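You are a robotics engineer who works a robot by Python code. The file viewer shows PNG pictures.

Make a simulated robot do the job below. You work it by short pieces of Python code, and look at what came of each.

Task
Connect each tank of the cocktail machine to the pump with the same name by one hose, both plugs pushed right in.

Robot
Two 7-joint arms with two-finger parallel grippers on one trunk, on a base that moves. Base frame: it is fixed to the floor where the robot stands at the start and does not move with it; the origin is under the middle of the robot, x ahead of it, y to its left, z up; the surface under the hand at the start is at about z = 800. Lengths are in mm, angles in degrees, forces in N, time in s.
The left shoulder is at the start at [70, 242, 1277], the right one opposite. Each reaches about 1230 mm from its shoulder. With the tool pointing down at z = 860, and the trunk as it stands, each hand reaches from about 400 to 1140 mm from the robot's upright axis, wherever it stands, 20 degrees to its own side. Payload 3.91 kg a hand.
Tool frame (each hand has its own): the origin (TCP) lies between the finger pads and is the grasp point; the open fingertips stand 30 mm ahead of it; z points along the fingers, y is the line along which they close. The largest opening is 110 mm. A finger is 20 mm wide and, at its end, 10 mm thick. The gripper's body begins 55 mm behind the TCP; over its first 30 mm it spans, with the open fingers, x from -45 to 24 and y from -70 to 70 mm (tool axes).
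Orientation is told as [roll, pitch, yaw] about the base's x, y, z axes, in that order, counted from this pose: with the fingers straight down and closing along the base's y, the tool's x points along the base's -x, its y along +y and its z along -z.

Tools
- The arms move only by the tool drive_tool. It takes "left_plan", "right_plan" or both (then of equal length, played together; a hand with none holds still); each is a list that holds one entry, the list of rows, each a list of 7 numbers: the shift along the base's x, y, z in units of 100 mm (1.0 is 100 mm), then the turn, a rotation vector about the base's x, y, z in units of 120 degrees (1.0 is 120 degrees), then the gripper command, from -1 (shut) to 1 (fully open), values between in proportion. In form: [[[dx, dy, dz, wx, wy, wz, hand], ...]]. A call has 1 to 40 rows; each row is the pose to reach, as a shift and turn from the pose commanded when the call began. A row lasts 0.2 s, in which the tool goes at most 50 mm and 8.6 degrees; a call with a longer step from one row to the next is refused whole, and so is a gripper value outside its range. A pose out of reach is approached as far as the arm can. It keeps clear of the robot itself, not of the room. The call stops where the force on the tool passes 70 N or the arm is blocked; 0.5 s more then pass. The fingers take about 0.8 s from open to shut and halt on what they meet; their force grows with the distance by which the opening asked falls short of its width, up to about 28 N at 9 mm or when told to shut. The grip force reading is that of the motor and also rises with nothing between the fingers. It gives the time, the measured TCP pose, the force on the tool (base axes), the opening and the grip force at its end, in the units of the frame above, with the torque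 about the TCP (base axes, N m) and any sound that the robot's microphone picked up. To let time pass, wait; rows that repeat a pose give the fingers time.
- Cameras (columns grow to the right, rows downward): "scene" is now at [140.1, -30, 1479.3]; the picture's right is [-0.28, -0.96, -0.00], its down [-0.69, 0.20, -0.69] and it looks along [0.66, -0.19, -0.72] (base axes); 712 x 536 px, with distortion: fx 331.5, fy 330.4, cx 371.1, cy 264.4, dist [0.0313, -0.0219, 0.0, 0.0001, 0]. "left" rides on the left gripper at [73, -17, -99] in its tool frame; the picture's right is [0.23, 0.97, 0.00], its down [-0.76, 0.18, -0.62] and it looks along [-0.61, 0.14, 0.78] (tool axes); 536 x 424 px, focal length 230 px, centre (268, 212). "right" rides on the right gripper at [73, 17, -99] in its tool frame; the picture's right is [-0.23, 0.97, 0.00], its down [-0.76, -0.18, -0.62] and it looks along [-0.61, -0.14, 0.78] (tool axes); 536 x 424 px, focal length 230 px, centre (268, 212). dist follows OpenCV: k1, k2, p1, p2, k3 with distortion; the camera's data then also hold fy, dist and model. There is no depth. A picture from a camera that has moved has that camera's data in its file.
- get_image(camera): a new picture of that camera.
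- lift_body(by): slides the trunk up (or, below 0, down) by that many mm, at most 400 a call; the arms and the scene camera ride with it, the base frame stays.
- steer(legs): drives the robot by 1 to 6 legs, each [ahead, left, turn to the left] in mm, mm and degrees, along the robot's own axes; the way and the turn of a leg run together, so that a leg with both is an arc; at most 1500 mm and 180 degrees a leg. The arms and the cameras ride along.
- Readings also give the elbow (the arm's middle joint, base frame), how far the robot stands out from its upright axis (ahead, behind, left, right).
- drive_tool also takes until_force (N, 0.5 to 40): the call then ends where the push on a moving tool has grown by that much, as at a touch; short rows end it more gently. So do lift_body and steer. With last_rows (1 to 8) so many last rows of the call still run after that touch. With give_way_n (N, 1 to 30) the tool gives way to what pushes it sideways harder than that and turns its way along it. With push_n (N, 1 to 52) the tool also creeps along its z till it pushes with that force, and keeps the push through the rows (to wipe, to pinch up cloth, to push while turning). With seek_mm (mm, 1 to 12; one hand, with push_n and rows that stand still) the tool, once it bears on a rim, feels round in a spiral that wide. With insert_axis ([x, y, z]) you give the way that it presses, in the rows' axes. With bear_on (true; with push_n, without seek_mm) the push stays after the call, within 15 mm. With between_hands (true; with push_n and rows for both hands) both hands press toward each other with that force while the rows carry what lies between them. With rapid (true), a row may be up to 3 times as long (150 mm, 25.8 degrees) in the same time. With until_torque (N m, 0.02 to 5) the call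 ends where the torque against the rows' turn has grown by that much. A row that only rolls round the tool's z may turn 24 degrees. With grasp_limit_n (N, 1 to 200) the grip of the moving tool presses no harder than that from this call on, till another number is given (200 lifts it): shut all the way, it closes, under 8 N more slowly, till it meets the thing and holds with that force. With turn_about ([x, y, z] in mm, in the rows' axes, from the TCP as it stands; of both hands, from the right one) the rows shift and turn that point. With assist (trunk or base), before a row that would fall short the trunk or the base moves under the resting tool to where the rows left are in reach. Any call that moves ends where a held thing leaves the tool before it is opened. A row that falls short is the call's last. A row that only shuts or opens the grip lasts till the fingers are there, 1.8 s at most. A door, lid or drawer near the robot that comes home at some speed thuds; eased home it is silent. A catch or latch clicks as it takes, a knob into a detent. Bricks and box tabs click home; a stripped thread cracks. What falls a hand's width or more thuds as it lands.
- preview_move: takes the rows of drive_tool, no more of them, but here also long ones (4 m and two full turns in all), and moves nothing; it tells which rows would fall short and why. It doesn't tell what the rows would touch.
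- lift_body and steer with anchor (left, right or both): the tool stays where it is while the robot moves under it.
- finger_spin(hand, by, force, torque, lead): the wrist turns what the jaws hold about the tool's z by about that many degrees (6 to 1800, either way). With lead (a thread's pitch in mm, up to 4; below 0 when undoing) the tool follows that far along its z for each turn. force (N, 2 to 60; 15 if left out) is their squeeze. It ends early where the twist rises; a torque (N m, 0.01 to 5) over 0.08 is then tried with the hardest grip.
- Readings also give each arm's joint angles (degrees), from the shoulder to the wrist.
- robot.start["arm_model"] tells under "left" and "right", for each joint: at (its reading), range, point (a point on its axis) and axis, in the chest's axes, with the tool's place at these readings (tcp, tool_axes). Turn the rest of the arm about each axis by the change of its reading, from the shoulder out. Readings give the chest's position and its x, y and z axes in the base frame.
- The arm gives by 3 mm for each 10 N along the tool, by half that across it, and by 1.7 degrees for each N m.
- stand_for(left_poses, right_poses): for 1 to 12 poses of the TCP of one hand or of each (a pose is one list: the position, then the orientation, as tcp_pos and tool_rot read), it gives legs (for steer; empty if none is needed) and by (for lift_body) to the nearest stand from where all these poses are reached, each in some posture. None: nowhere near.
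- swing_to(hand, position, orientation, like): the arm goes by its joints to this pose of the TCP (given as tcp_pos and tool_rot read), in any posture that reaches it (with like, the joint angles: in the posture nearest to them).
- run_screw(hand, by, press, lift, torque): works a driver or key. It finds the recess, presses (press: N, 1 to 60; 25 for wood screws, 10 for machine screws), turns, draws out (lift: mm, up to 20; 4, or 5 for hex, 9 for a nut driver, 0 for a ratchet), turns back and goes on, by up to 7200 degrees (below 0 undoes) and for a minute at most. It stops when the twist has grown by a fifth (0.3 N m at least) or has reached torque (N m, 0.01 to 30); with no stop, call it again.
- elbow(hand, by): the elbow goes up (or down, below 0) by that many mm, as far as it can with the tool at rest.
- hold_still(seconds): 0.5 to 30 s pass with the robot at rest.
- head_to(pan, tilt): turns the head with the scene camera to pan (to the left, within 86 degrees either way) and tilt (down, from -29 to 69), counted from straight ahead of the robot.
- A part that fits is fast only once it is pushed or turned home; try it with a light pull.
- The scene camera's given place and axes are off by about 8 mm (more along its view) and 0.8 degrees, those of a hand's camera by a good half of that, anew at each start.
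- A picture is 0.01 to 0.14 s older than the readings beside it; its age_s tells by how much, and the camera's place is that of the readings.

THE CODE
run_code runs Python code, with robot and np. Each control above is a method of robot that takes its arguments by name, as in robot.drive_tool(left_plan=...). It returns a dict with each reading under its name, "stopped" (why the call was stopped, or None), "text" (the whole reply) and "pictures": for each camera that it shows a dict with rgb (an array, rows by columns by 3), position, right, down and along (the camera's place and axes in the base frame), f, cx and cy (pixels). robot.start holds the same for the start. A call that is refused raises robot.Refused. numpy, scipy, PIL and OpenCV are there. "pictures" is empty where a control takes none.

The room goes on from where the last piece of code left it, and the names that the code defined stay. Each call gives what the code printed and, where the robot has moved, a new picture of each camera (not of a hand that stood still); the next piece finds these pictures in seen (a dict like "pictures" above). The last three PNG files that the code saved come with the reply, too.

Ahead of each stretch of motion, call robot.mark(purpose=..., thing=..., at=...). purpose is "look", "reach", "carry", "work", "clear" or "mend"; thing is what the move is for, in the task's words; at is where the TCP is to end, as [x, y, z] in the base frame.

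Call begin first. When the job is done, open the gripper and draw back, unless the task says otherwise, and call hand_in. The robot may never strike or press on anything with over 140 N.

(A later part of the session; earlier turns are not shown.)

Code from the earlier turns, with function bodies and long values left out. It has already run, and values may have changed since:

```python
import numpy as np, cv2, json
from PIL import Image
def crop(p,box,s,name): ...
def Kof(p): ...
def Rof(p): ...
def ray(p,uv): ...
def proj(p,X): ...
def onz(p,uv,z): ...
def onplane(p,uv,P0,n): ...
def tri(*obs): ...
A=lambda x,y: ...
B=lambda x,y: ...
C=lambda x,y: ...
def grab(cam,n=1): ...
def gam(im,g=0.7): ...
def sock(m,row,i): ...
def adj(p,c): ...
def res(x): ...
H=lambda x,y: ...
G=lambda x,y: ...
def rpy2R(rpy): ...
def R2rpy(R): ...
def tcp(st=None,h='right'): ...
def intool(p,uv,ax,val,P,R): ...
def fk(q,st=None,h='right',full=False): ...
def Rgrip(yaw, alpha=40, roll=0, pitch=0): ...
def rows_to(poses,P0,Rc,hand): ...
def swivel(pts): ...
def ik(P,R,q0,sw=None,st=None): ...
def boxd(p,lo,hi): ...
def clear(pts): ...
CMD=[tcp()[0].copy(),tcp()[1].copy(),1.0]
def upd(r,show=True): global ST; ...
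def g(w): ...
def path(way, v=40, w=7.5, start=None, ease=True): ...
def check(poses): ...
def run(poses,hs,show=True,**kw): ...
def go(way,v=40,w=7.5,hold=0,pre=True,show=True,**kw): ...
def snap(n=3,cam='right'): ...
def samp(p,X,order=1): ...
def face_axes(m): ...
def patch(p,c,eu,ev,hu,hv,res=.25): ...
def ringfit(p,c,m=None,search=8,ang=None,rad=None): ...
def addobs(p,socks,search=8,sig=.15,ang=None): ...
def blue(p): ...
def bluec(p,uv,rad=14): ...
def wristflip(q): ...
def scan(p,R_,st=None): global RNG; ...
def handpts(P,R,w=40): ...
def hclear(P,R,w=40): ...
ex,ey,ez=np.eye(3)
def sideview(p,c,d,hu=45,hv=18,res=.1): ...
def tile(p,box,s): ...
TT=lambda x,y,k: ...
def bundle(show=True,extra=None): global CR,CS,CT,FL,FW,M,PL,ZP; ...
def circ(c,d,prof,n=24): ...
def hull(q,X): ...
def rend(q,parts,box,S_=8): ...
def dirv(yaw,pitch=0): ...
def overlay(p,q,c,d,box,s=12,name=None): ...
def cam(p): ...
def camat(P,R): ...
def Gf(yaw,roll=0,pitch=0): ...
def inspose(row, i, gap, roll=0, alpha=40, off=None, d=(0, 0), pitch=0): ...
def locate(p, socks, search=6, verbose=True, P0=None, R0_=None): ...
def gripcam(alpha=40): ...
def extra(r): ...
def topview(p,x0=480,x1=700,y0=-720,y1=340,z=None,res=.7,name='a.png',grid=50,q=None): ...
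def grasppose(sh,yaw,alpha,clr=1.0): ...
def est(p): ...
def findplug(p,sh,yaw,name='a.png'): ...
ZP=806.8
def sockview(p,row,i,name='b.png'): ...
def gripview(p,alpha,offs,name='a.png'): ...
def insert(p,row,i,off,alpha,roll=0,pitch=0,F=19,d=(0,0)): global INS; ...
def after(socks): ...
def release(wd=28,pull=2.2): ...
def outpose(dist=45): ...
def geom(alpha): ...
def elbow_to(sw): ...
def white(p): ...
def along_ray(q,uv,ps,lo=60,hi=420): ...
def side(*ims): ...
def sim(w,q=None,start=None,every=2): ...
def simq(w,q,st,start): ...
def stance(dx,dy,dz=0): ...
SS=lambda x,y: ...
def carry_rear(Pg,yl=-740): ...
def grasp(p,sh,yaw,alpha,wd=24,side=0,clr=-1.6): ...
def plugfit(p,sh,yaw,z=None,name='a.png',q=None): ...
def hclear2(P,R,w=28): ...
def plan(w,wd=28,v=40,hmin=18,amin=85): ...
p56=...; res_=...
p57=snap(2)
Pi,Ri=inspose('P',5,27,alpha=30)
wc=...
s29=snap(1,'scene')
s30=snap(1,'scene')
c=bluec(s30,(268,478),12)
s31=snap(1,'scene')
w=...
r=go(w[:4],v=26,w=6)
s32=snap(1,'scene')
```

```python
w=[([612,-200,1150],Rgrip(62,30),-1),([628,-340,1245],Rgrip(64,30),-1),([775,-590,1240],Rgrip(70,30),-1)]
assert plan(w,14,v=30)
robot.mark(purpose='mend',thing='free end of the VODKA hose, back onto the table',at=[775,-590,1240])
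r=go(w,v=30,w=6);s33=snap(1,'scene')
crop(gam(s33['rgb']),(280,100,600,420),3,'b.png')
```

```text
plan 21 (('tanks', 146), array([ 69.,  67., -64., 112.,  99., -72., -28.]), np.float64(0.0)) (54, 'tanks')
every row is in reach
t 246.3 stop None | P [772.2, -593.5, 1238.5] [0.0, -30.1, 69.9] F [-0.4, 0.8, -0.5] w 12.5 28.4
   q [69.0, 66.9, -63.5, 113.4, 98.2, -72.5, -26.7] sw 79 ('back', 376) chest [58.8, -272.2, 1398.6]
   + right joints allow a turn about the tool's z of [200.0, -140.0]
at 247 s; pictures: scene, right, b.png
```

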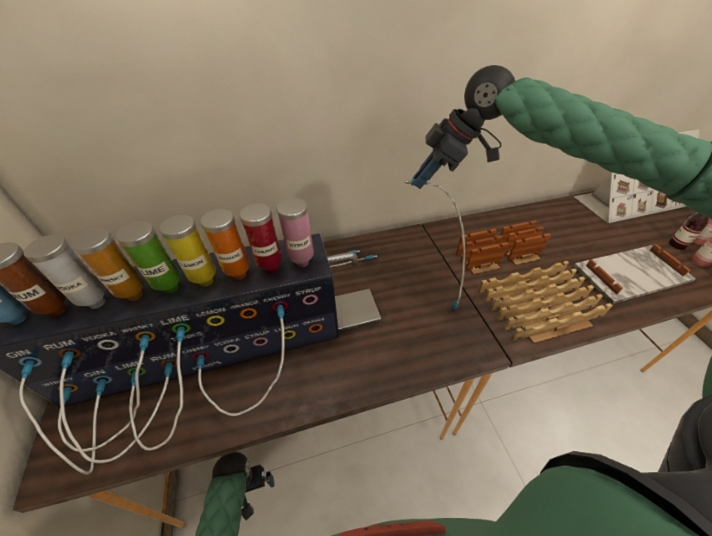

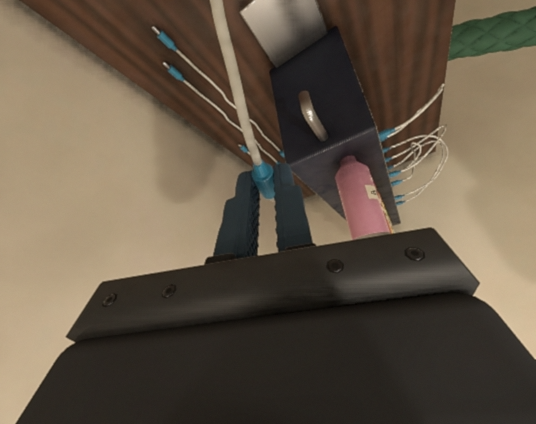

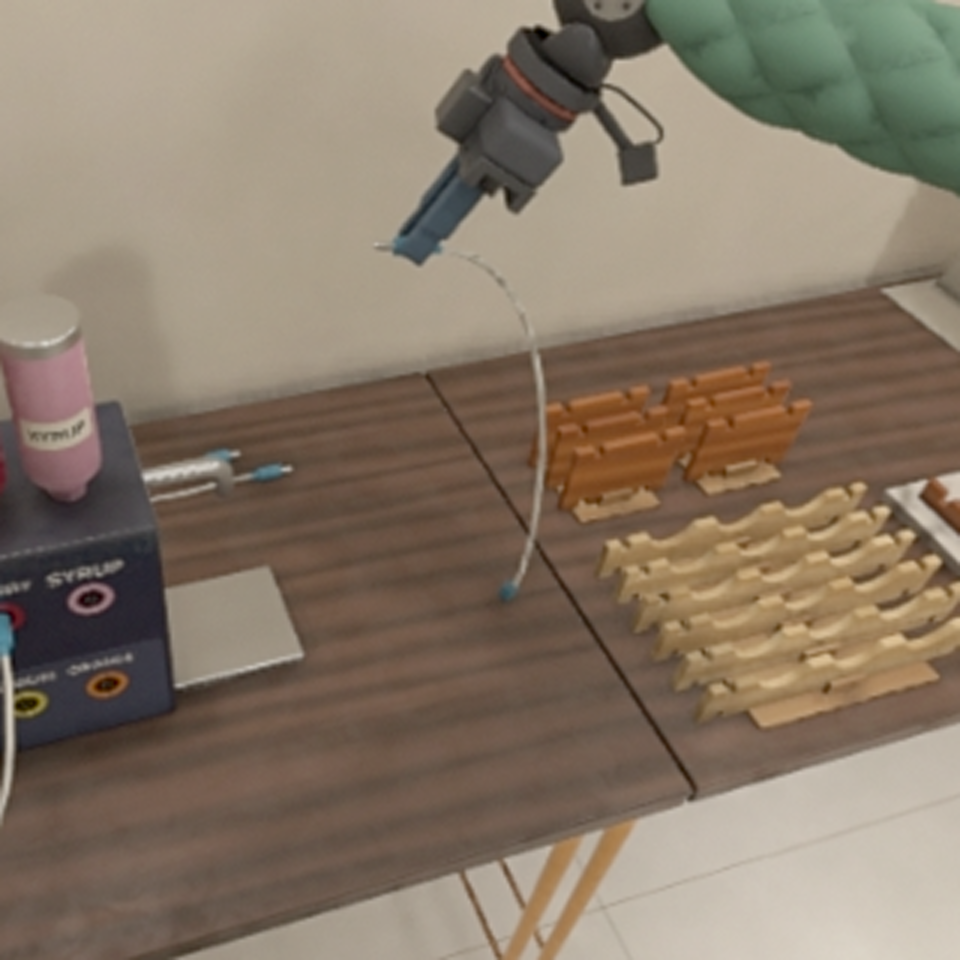

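```python
w=[([755,-520,1175],Rgrip(78,30),-1),([700,-450,1105],Rgrip(84,30),-1),([625,-375,1068],Rgrip(88,30),-1)]
assert plan(w,14,v=30)
robot.mark(purpose='carry',thing='VODKA hose to the VODKA pump',at=[float(x) for x in inspose('P',5,0,alpha=30)[0]])
r=go(w,v=22,w=6);s34=snap(1,'scene')
crop(gam(s34['rgb']),(250,200,570,450),4,'b.png')
```

```text
plan 12 (('tanks', 165), array([ 58.,  54., -74., 128.,  79., -64., -20.]), np.float64(0.0)) (29, 'mach')
every row is in reach
t 254.4 stop None | P [624.0, -374.1, 1067.8] [0.5, -30.1, 87.9] F [0.4, -0.1, -0.8] w 12.5 28.3
   q [59.2, 54.5, -75.4, 128.3, 79.1, -63.6, -19.0] sw 80 ('tanks', 164) chest [59.2, -269.7, 1396.5]
   + right joints allow a turn about the tool's z of [190.0, -150.0]
at 255 s; pictures: scene, right, b.png
```

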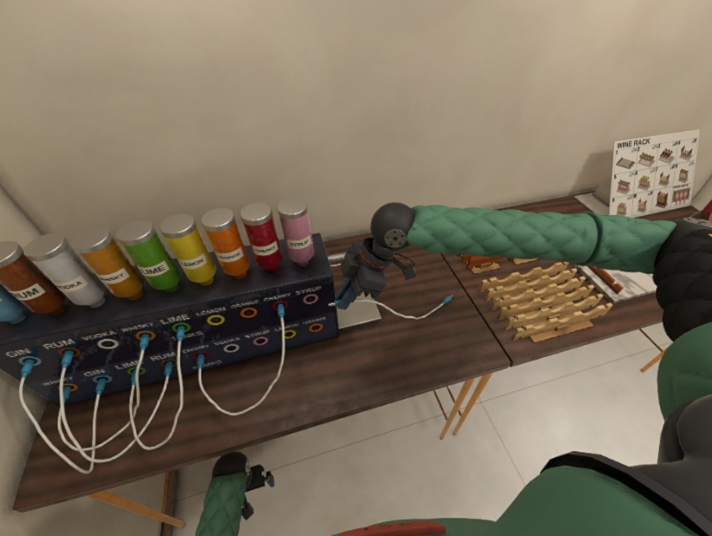

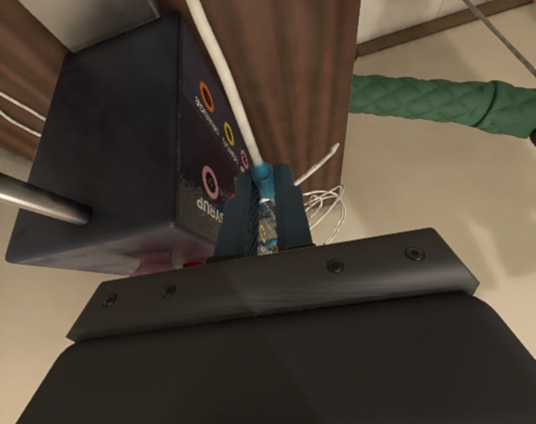

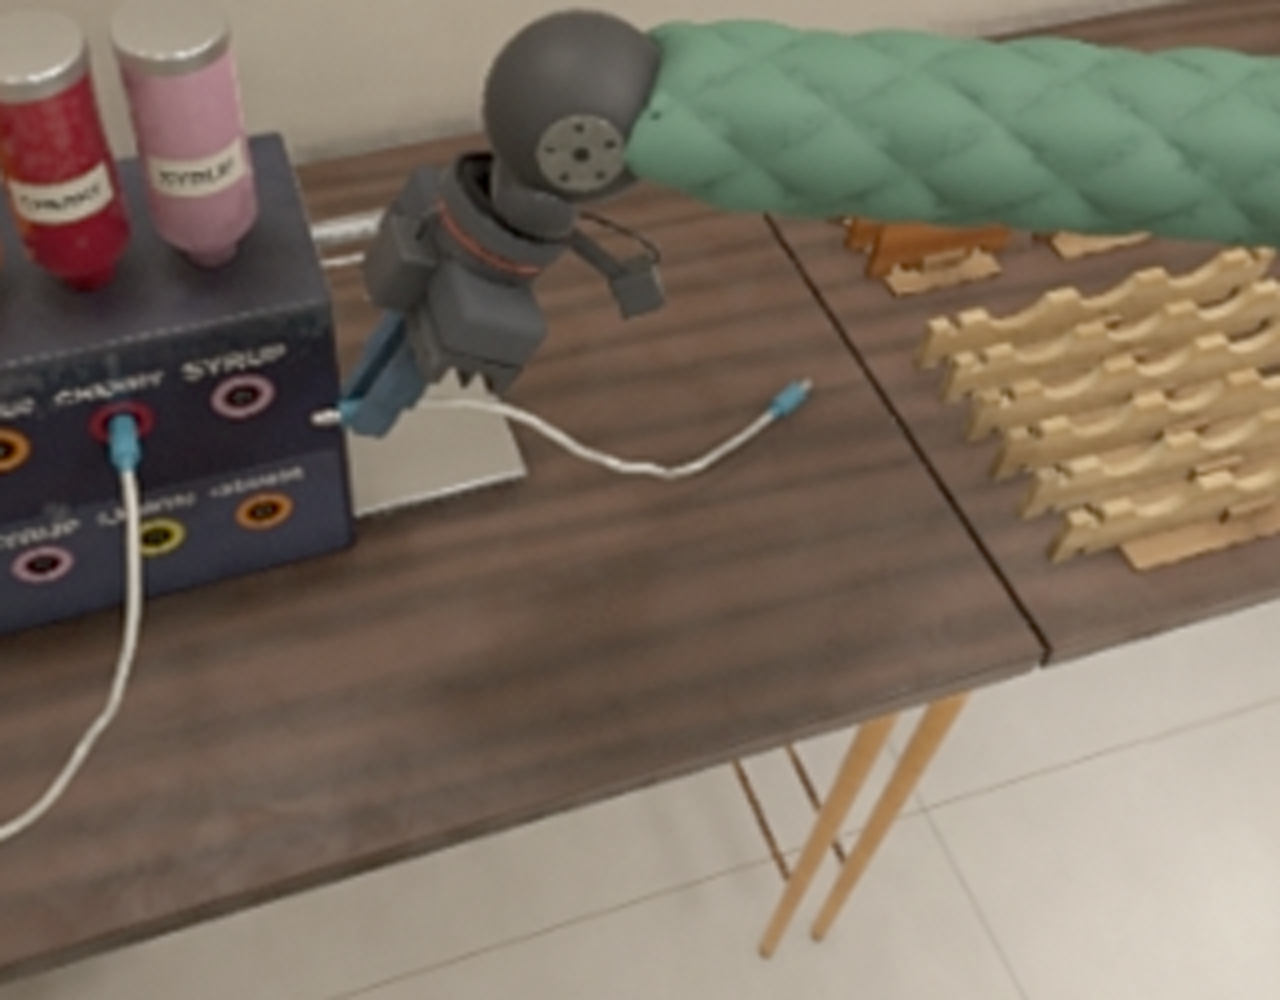

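```python
w=[([604,-235,1062],Rgrip(72,30),-1),([608,-142,1040],Rgrip(48,30),-1),([620,-110,1008],Rgrip(16,30),-1),([628,-97,940],Rgrip(.4,30),-1),(Pi,Ri,-1)]
assert plan(w,14,v=30)
r=go(w,v=26,w=6.5);p59=snap();s35=snap(2,'scene')
Pl,Rl=locate(p59,['P4','P6','P7','P3']);print(Pl,R2rpy(Rl))
Image.fromarray(side(sockview(p59,'P',5,None),gripview(p59,30,[[31,-.4,-25.2,0]],None))).save('a.png')
crop(gam(s35['rgb']),(100,280,460,480),4,'b.png')
```

```text
plan 17 (('tanks', 138), array([ 41.,  12., -80., 108.,  13., -97.,  81.]), np.float64(0.0)) (31, 'mach')
every row is in reach
t 260.5 stop None | P [632.1, -89.7, 899.8] [0.5, -30.0, 0.3] F [0.1, 0.5, -0.3] w 12.5 27.2
   q [41.7, 12.2, -80.6, 108.0, 13.5, -97.0, 82.2] sw 52 ('mach', 154) chest [59.2, -266.2, 1398.1]
   + right joints allow a turn about the tool's z of [130.0, -320.0]
   P4 [360.9 188.9] [0.4 0.6] 86
   P6 [198.7 221.5] [1.6 0.6] 214
   P7 [128.4 235.6] [2.1 0.5] 220
   P3 [454.8 170.1] [-0.4  0.7] 75
  corr [-1.59 -0.82  0.09 -0.01  0.    0.04] res [-0.05  0.09 -0.   -0.02  0.01 -0.    0.04 -0.07] Pc-Pp [-5.07 -2.5  -1.45]
[628.  -91.8 899.2] [  0.5 -29.9   0.3]
at 261 s; pictures: scene, right, a.png, b.png
```

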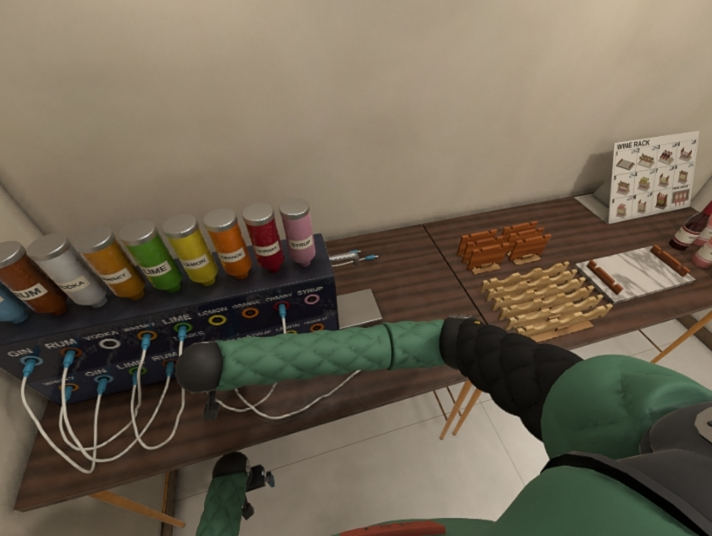

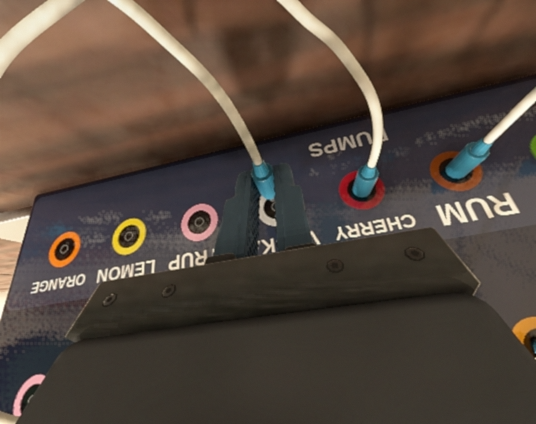

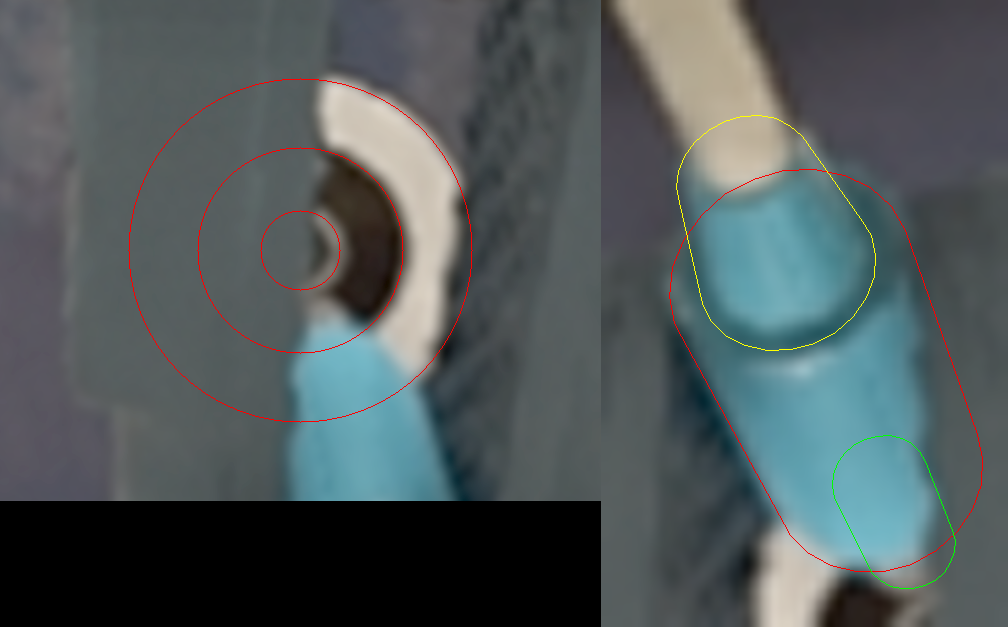

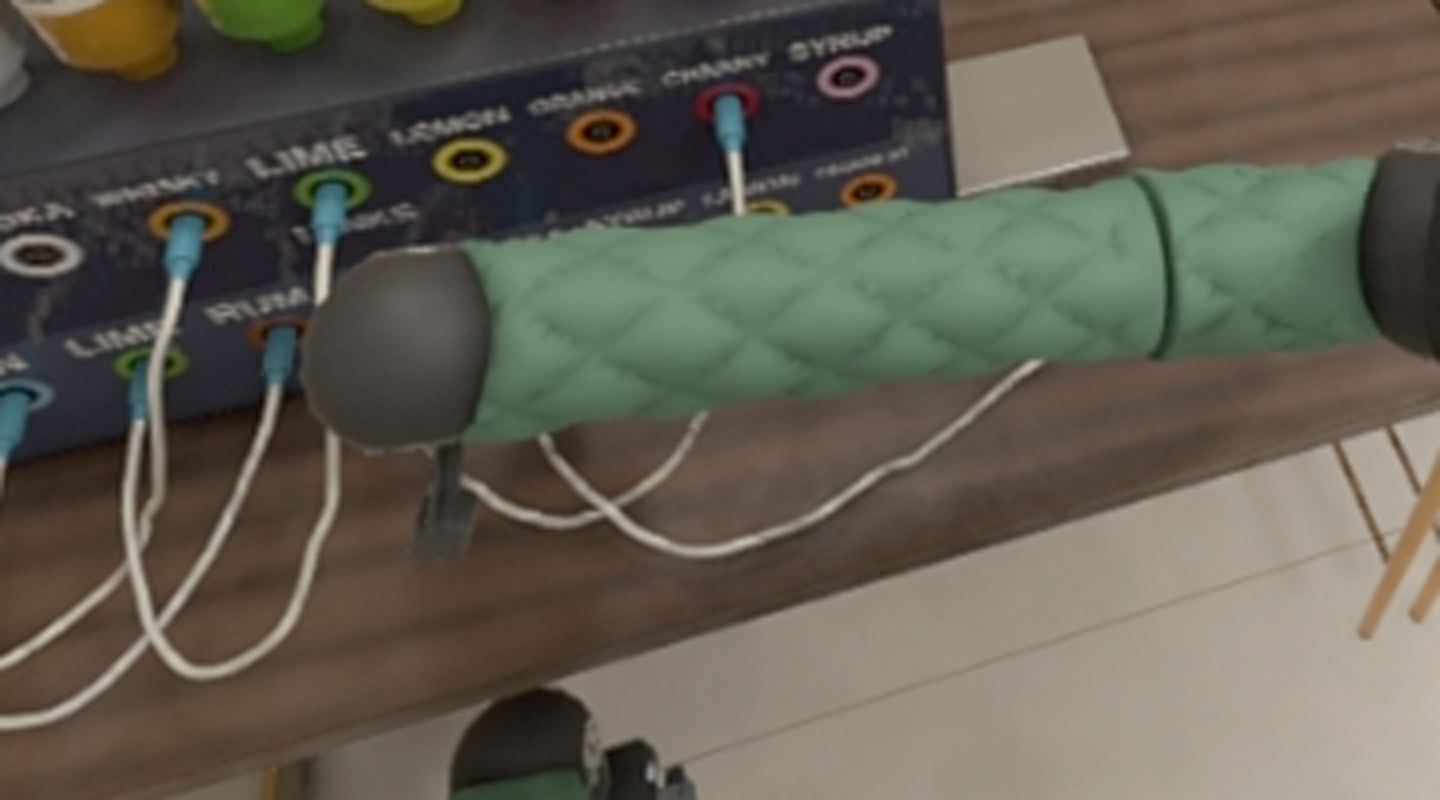

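```python
r=insert(p59,'P',5,[31,-.3,-25.3],30,pitch=1)
p60,o=after(['P4','P6','P7','P3']);gripview(p60,30,[[*o,1]]);s36=snap(3,'scene')
topview(s36,x0=470,x1=700,y0=-650,y1=-50,res=.45,name='b.png');
```

```text
gap 30.3 lateral [ 0.  -0.3  0.1] turn [-0.5  0.9 -0.2]
t 264.0 stop stopped in row 14 (right hand): the force on the tool changed by as much as was asked; the commanded pose now lies on the row's line, as far along as the tool got | P [664.1, -90.3, 900.5] [-0.6, -28.6, 0.8] F [-3.7, 0.4, 0.8] w 12.5 27.9
   q [43.1, 11.6, -78.9, 104.6, 16.3, -95.9, 79.7] sw 53 ('mach', 117) chest [59.3, -266.1, 1398.1]
   + right joints allow a turn about the tool's z of [130.0, -310.0]
   + heard snap
   + stopped in row 14 (right hand) the force on the tool changed by as much as was asked; the commanded pose now lies on the row's line, as far along as the tool got
socket in grip frame [ 28.9  -0.5 -25.2] planned [ 31.   -0.3 -25.3] heard snap fingers front 24.9
at 264 s; pictures: scene, right, a.png, b.png
```

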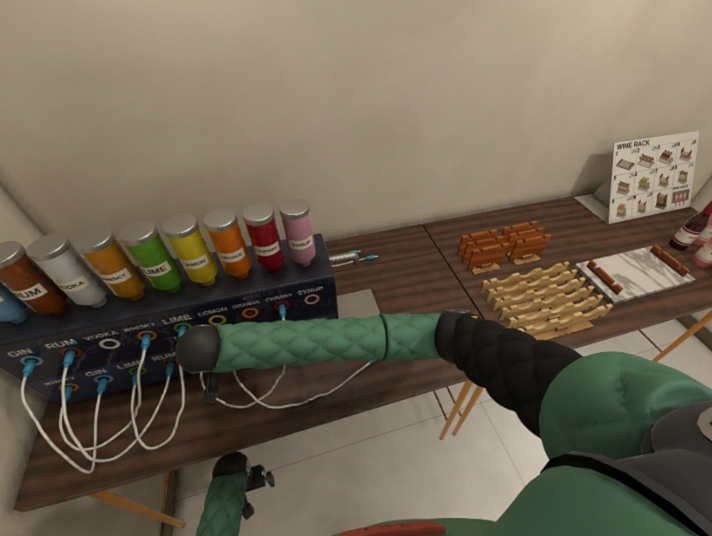

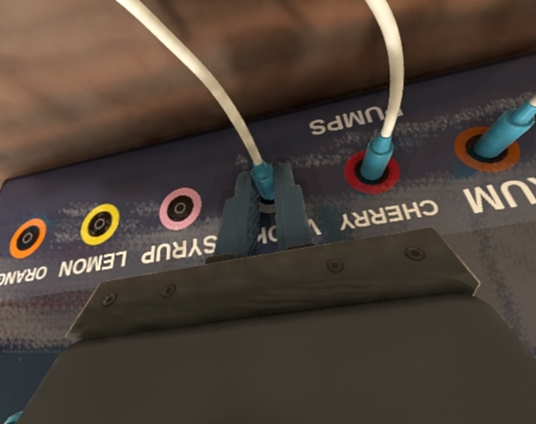

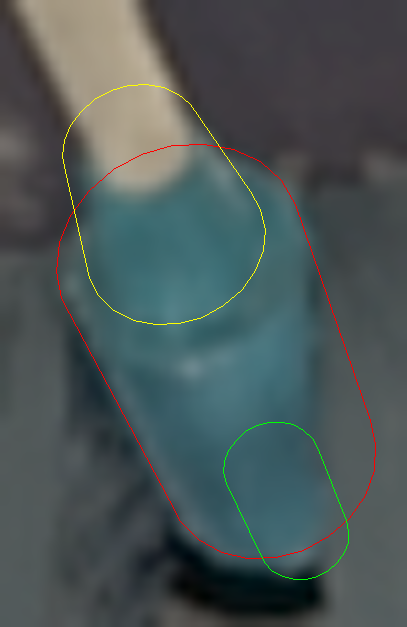

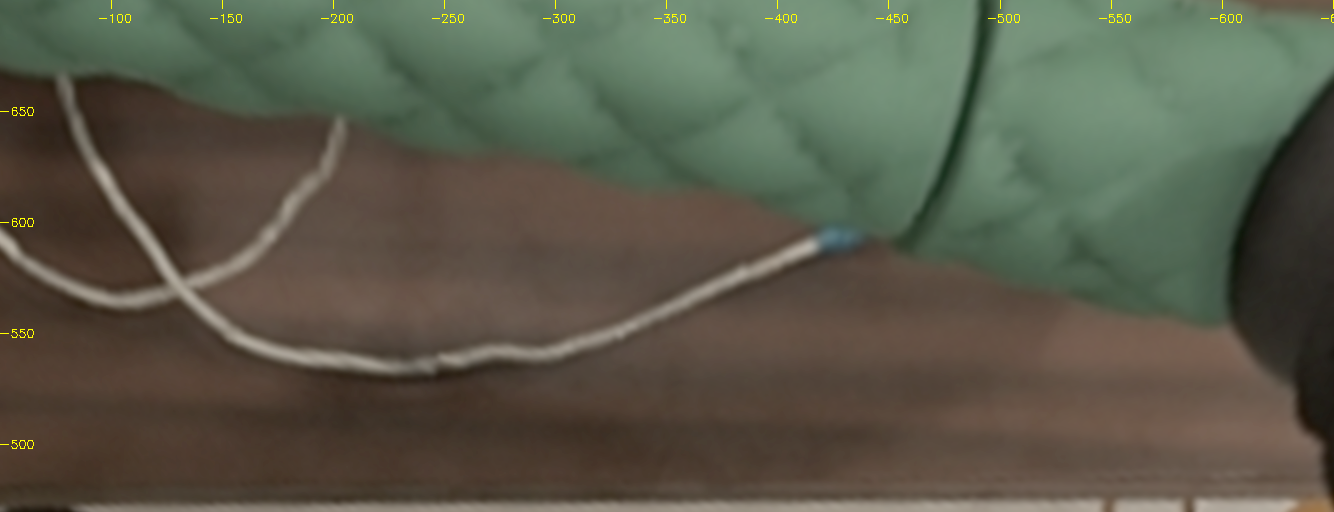

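```python
sh,yaw=np.array([606,-453,ZP]),-66
Pg,Rg=grasppose(sh,yaw,30);pre=Pg+np.array([0,0,38])-12*dirv(yaw)
w=[(outpose(40),CMD[1],g(24)),([628,-105,1000],Rgrip(0,30),g(24)),([612,-170,1062],Rgrip(-8,30),g(24)),([596,-320,1050],Rgrip(-32,30),g(26)),([590,-405,945],Rgrip(-58,30),g(26)),(pre,Rg,g(26))]
q=sim(w+[(Pg,Rg,0)],every=4)
if plan(w+[(Pg,Rg,0)]):
    release(24,pull=3)
    robot.mark(purpose='reach',thing='free plug of the VODKA hose',at=[float(x) for x in Pg])
    r=go(w,v=36);p61=snap();res_=findplug(p61,sh,yaw,'a.png');print(res_)
```

```text
0 [652. -90. 920.] [ 43.  12. -79. 107.  16. -98.  80.] 0.0 sw 52 ('mach', 132) ('mach', 12)
4 [ 616. -148. 1054.] [  46.   14.  -72.  122.   21. -115.   85.] 0.0 sw 51 ('mach', 166) ('mach', 46)
8 [ 598. -298. 1054.] [  59.   31.  -84.  131.   36. -115.  116.] 0.0 sw 71 ('tanks', 193) ('mach', 61)
12 [ 590. -401.  957.] [  53.   39.  -86.  127.   35. -114.  138.] 0.0 sw 74 ('mach', 166) ('mach', 54)
16 [ 594. -427.  831.] [  46.   39.  -88.  116.   30. -107.  145.] 0.0 sw 75 ('mach', 132) ('table', 2)
plan 17 (('mach', 132), array([  46.,   39.,  -88.,  116.,   30., -107.,  145.]), np.float64(0.0)) (34, 'mach')
every row is in reach
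pull [4.39, 3.8, 0.94] []
open 24.4 [0.2, 0.7, 0.8] []
t 270.2 stop None | P [593.2, -417.1, 868.8] [0.0, -30.0, -65.7] F [0.0, 0.6, 1.1] w 25.3 0.1
   q [55.0, 38.1, -96.3, 119.4, 37.3, -107.1, 150.9] sw 81 ('mach', 137) chest [58.6, -268.5, 1398.1]
   + right joints allow a turn about the tool's z of [30.0, -350.0]
(array([ 606.4, -451.7,  806.8]), np.float64(-67.16618018849655), np.float64(30.76))
at 270 s; pictures: scene, right, a.png
```

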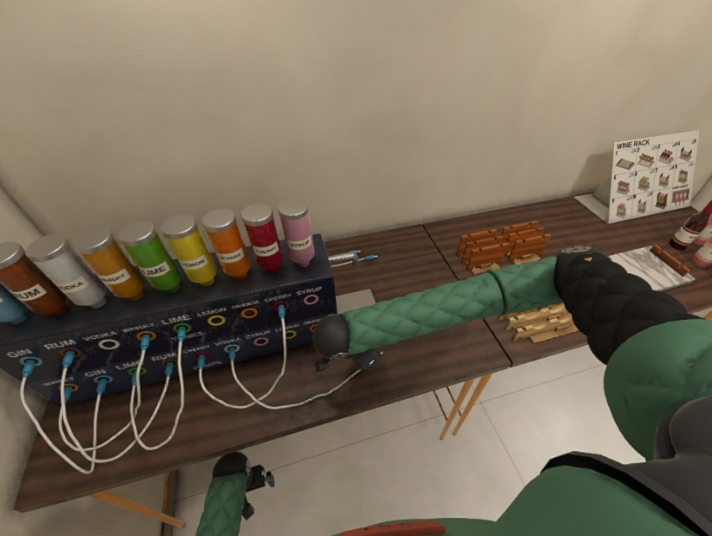

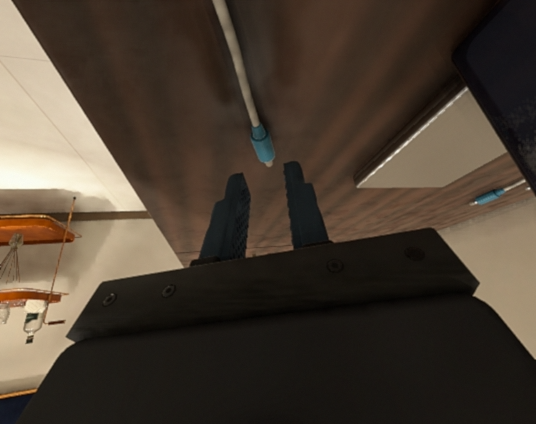

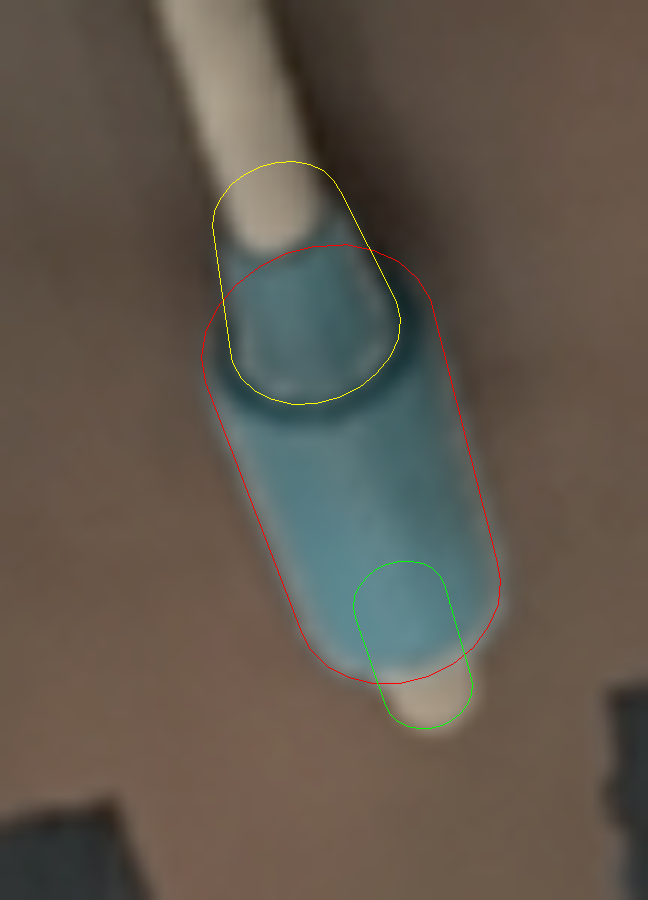

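```python
Pg,Rg=grasppose(res_[0],res_[1],30)
OFF=np.array([29.5,-.4,-25.1])
Pi,Ri=inspose('T',2,27,alpha=30)
wc=[(Pg+[-4,10,55],Rgrip(-58,30),-1),([575,-340,1000],Rgrip(-28,30),-1),([565,-200,1058],Rgrip(-5,30),-1),([570,-20,1062],Rgrip(8,30),-1),([598,100,1050],Rgrip(4,30),-1),(Pi,Ri,-1)]
q=sim([(Pg,Rg,0)]+wc,every=4)
assert plan([(Pg,Rg,0)]+wc)
r=grasp(p61,res_[0],res_[1],30,26)
p62=snap(2)
assert 11<r['right_grip_width']<14
robot.mark(purpose='carry',thing='VODKA hose to the VODKA tank',at=[float(x) for x in inspose('T',2,0,alpha=30)[0]])
r=go(wc,v=36);p63=snap();s37=snap(2,'scene')
Pl,Rl=locate(p63,['T1','T3','T5','T0','P1','P3']);print(Pl,R2rpy(Rl))
Image.fromarray(side(sockview(p63,'T',2,None),gripview(p62,30,[[29.5,-.4,-25.1,0]],None),gripview(p63,30,[[29.5,-.4,-25.1,0]],None))).save('a.png')
crop(gam(s37['rgb']),(0,280,360,490),4,'b.png')
```

```text
0 [ 594. -423.  839.] [  54.   38.  -97.  117.   36. -104.  151.] 0.0 sw 82 ('mach', 131) ('table', 9)
4 [ 583. -386.  949.] [  63.   39.  -99.  129.   36. -106.  135.] 0.0 sw 83 ('mach', 183) ('mach', 60)
8 [ 569. -282. 1035.] [  70.   30.  -99.  134.   39. -104.  120.] 0.0 sw 83 ('tanks', 208) ('mach', 91)
12 [ 566. -131. 1060.] [  73.   14.  -98.  126.   42. -101.  110.] 0.0 sw 82 ('tanks', 148) ('mach', 98)
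16 [ 575.   25. 1061.] [ 74.  -1. -97. 111.  43. -97. 104.] 0.0 sw 81 ('tanks', 99) ('mach', 87)
20 [ 631.  118. 1019.] [ 71. -10. -97.  92.  42. -94. 103.] 0.0 sw 80 ('tanks', 99) ('mach', 33)
plan 21 (('tanks', 96), array([ 71., -10., -97.,  92.,  42., -94., 103.]), np.float64(0.0)) (33, 'mach')
every row is in reach
pose err [ 1.9 -1.1 -1.2]
touch [594.0, -426.5, 831.1] [-0.8, -0.7, 2.6] aim [ 595.2 -425.   828.5]
t 273.4 stop None | P [594.5, -426.0, 831.5] [0.2, -30.2, -67.2] F [0.4, 0.1, -0.2] w 12.7 28.1
   q [53.6, 38.1, -97.7, 116.3, 35.6, -104.2, 151.8] sw 82 ('mach', 134) chest [59.0, -268.4, 1398.2]
   + right joints allow a turn about the tool's z of [50.0, -350.0]
t 278.8 stop None | P [632.8, 119.0, 1018.3] [0.0, -29.7, 0.6] F [0.1, 0.5, 0.0] w 12.7 27.5
   q [70.9, -10.2, -97.1, 91.9, 41.8, -94.0, 102.9] sw 79 ('tanks', 99) chest [59.6, -263.7, 1399.3]
   + right joints allow a turn about the tool's z of [100.0, -290.0]
   T1 [363.8 189.8] [0.1 1.1] 63
   T3 [198.4 221.8] [1.1 1.1] 109
   T5 [ 61.7 248. ] [1.8 0.9] 195
   T0 [460.2 171.3] [-0.4  1.2] 113
   P1 [329.6  82.7] [-0.1  2.1] 137
   P3 [197.4 117. ] [0.9 2. ] 81
  corr [-1.17 -0.45 -0.54 -0.02  0.04  0.03] res [-0.09  0.05 -0.06  0.01 -0.    0.13 -0.05 -0.06  0.11 -0.07  0.15 -0.08] Pc-Pp [-4.09 -3.17 -0.47]
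[ 629.6  117.  1017.5] [  0.1 -29.6   0.6]
at 279 s; pictures: scene, right, a.png, b.png
```

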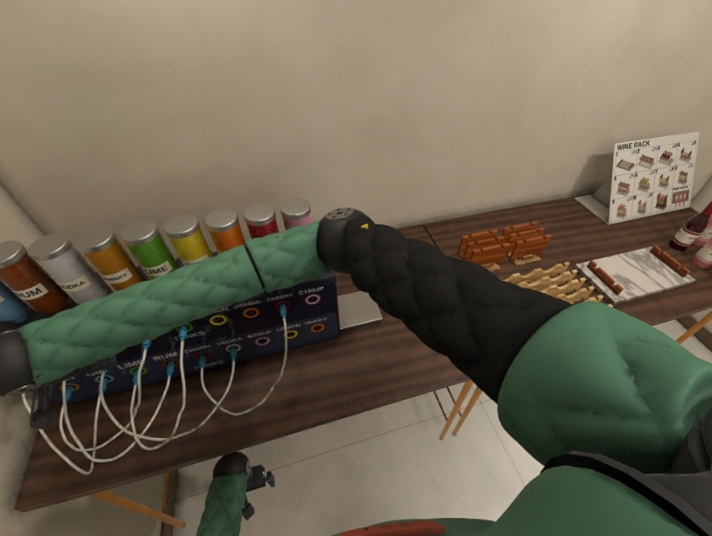

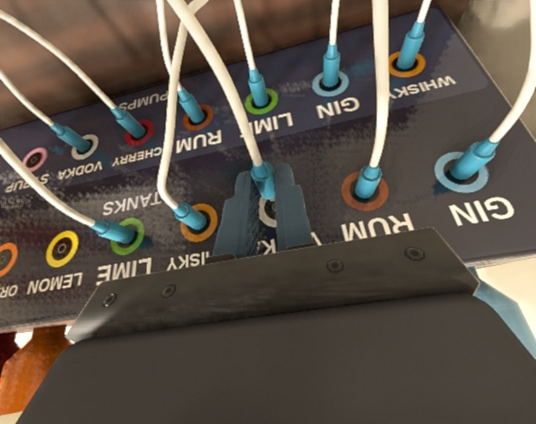

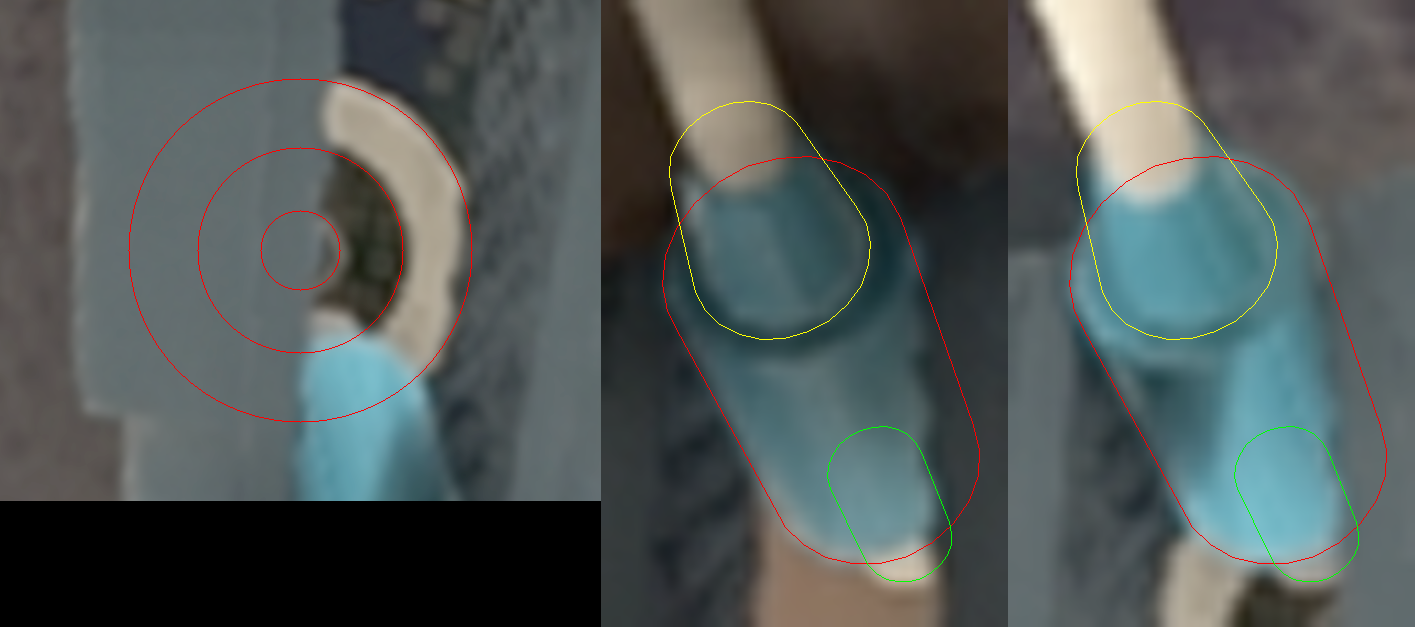

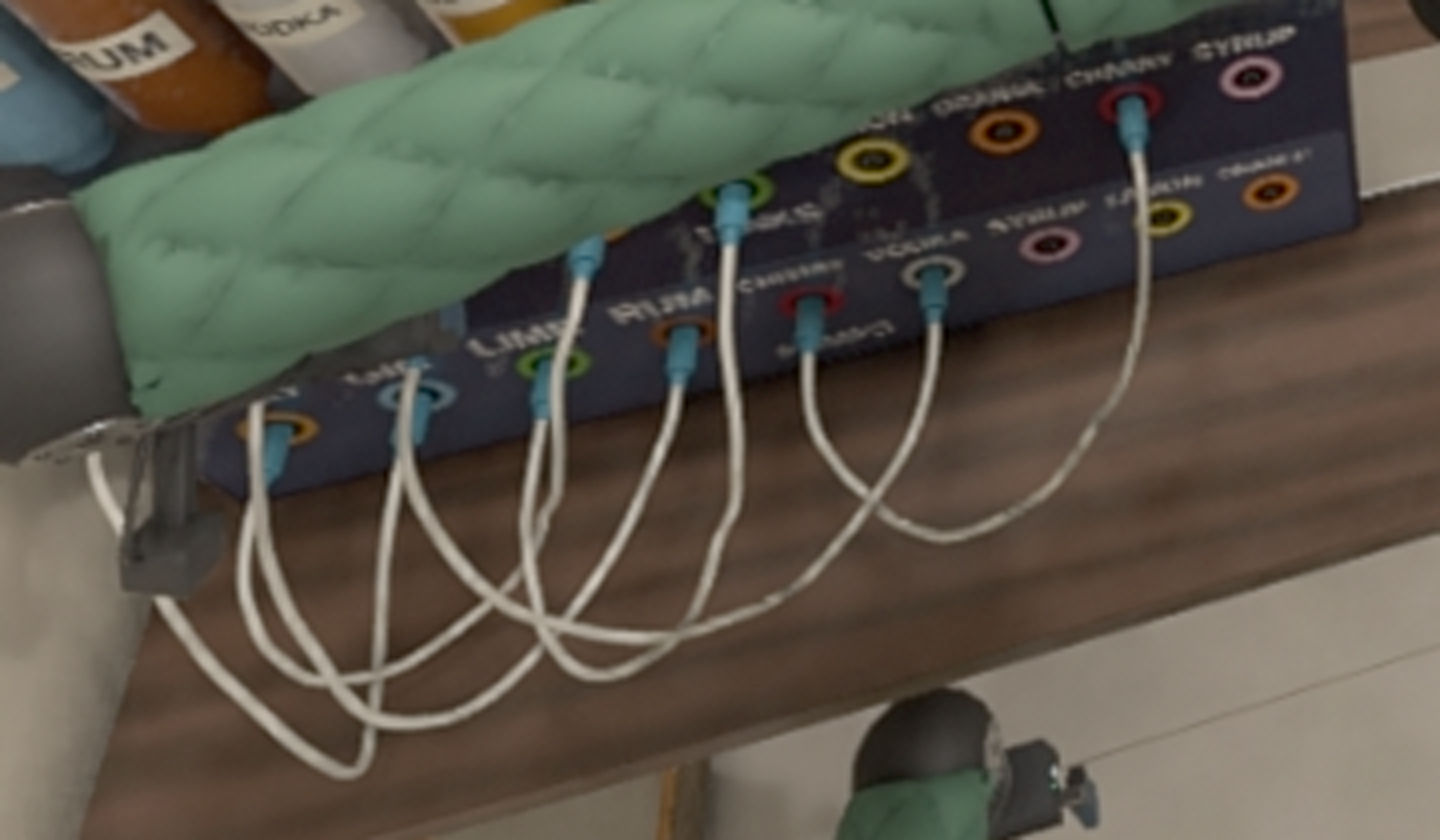

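```python
r=insert(p63,'T',2,[29.7,-.4,-25.2],30)
print(INS)
p,o=after(['T1','T3','P1','P3'])
```

```text
gap 28.3 lateral [-0.   0.7  1.2] turn [-0.  -0.4 -0.3]
t 282.3 stop stopped in row 14 (right hand): the force on the tool changed by as much as was asked; the commanded pose now lies on the row's line, as far along as the tool got | P [663.9, 119.4, 1019.6] [0.1, -29.7, 0.5] F [-2.3, -0.4, -1.1] w 12.7 27.7
   q [71.5, -9.9, -96.4, 89.1, 42.3, -92.1, 100.5] sw 80 ('tanks', 90) chest [59.7, -263.8, 1399.3]
   + right joints allow a turn about the tool's z of [100.0, -290.0]
   + heard snap
   + stopped in row 14 (right hand) the force on the tool changed by as much as was asked; the commanded pose now lies on the row's line, as far along as the tool got
{'Ps': array([ 659.3,  118.6, 1019.8]), 'Rs': array([[-0.9, -0. ,  0.5],
       [-0. ,  1. ,  0. ],
       [-0.5, -0. , -0.9]]), 'row': 'T', 'i': 2, 'off': array([ 29.7,  -0.4, -25.2]), 'alpha': 30, 'roll': 0, 'pitch': 0, 'heard': 'snap'}
socket in grip frame [ 28.   -0.4 -24.9] planned [ 29.7  -0.4 -25.2] heard snap fingers front 24.9
at 282 s; pictures: scene, right
```

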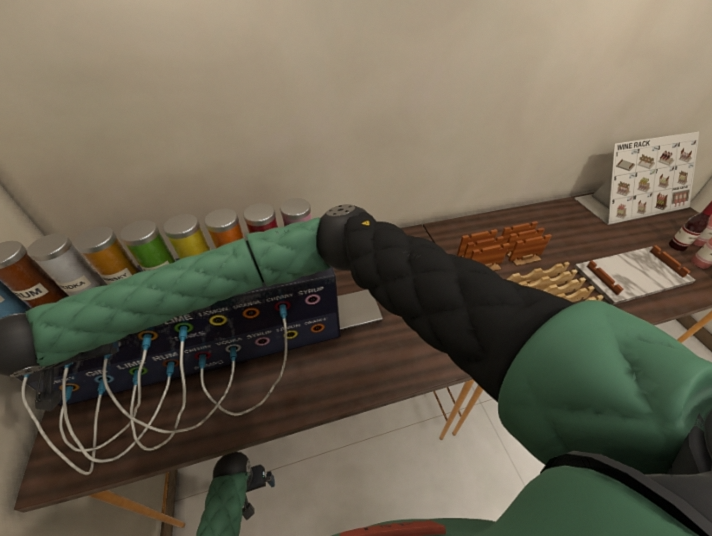

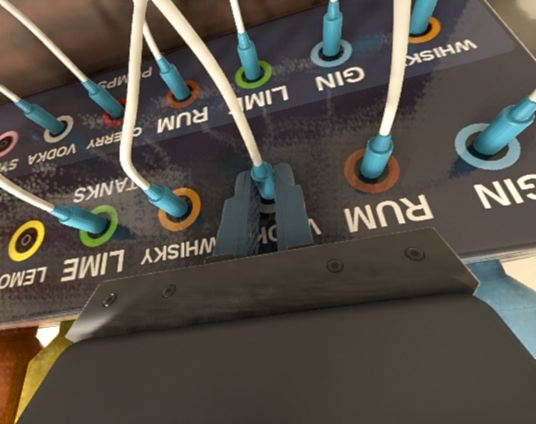

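```python
import inspect
robot.mark(purpose='work',thing='light pull on the VODKA tank plug',at=[float(x) for x in CMD[0]])
r=release(26,pull=2.8)
sh7=[971,-547];Pg,Rg=grasppose(sh7,-90,30);pre=Pg+[0,0,38]-12*dirv(-90)
wA=[(outpose(52),CMD[1],g(26)),([590,40,1092],Rgrip(-4,30),g(28)),([585,-200,1110],Rgrip(-18,30),g(28)),([670,-490,1115],Rgrip(-48,30),g(28)),([860,-600,1060],Rgrip(-76,30),g(28)),([962,-535,935],Rgrip(-90,30),g(28)),(pre,Rg,g(28))]
q=sim(wA)
```

```text
pull [2.99, -1.22, -0.61] []
open 25.7 [1.3, 0.4, -0.9] []
0 [ 652.  119. 1043.] [ 72. -10. -95.  91.  43. -94. 101.] 0.0 sw 80 ('tanks', 91) ('mach', 12)
2 [ 608.   90. 1082.] [  73.   -8.  -93.  100.   45. -101.  107.] 0.0 sw 79 ('tanks', 95) ('mach', 56)
4 [ 589.   13. 1096.] [  73.   -1.  -93.  110.   45. -106.  112.] 0.0 sw 78 ('tanks', 98) ('mach', 76)
6 [ 586.  -64. 1103.] [  73.    6.  -92.  118.   46. -109.  116.] 0.0 sw 78 ('tanks', 108) ('mach', 80)
8 [ 585. -144. 1108.] [  72.   14.  -91.  125.   47. -111.  119.] 0.0 sw 78 ('tanks', 139) ('mach', 82)
10 [ 586. -221. 1111.] [  72.   22.  -90.  131.   47. -112.  121.] 0.0 sw 79 ('tanks', 171) ('mach', 82)
12 [ 597. -303. 1113.] [  71.   32.  -89.  134.   48. -113.  124.] 0.0 sw 80 ('tanks', 191) ('mach', 72)
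14 [ 620. -384. 1114.] [  71.   41.  -87.  135.   48. -111.  123.] 0.0 sw 82 ('tanks', 184) ('tanks', 60)
16 [ 649. -455. 1115.] [  71.   48.  -86.  133.   49. -108.  123.] 0.0 sw 84 ('tanks', 160) ('tanks', 83)
18 [ 686. -509. 1114.] [  71.   52.  -84.  128.   51. -107.  123.] 0.0 sw 85 ('tanks', 147) ('tanks', 90)
20 [ 752. -559. 1100.] [  71.   53.  -83.  118.   52. -105.  123.] 0.0 sw 86 ('tanks', 148) ('tanks', 67)
22 [ 826. -594. 1075.] [  71.   50.  -83.  105.   52. -103.  124.] 0.0 sw 86 ('tanks', 170) ('spout', 70)
24 [ 885. -595. 1043.] [  70.   44.  -82.   93.   52. -103.  126.] 0.0 sw 85 ('tanks', 184) ('spout', 76)
26 [ 938. -563.  986.] [  68.   36.  -83.   80.   51. -101.  129.] 0.0 sw 84 ('mach', 167) ('mach', 83)
28 [ 965. -529.  921.] [ 66.  28. -83.  69.  50. -98. 132.] 0.0 sw 83 ('spout', 136) ('mach', 88)
30 [ 971. -506.  869.] [ 64.  24. -84.  62.  48. -94. 132.] 0.0 sw 83 ('spout', 103) ('table', 40)
at 284 s; pictures: scene, right
```

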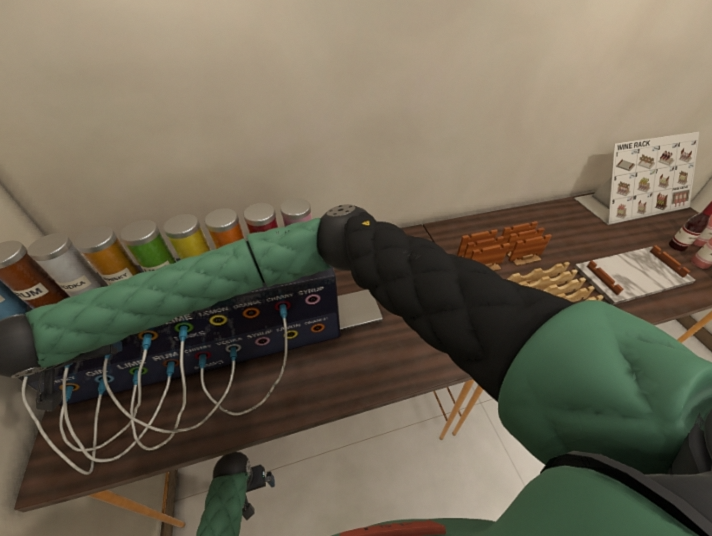

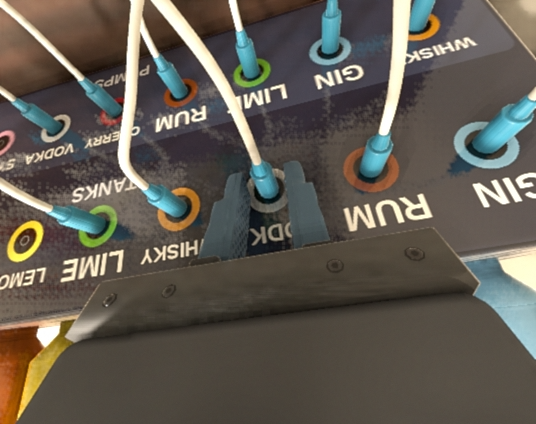

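```python
wA=[(outpose(52),CMD[1],g(26)),([592,40,1088],Rgrip(-4,31),g(28)),([592,-200,1092],Rgrip(-18,34),g(28)),([670,-490,1095],Rgrip(-48,34),g(28)),([860,-600,1050],Rgrip(-76,31),g(28)),([962,-535,935],Rgrip(-90,30),g(28)),(pre,Rg,g(28))]
if plan(wA,28,hmin=10):
    robot.mark(purpose='reach',thing='near plug of the hose for LEMON',at=[float(x) for x in Pg])
    r=go(wA)
    p64=snap();print(findplug(p64,sh7,-90))
```

```text
plan 30 (('tanks', 92), array([ 65.,  24., -86.,  62.,  50., -94., 133.]), np.float64(0.0)) (42, 'mach')
every row is in reach
t 291.0 stop None | P [972.1, -507.5, 867.9] [0.0, -30.1, -89.8] F [0.3, -0.4, 0.6] w 27.8 0.1
   q [72.8, 23.8, -101.6, 63.8, 61.4, -87.9, 137.9] sw 98 ('mach', 117) chest [62.0, -268.4, 1400.4]
   + right joints allow a turn about the tool's z of [40.0, -310.0]
(array([ 972.3, -546.7,  806.8]), np.float64(-91.13234953068024), np.float64(23.12))
at 291 s; pictures: scene, right, a.png
```

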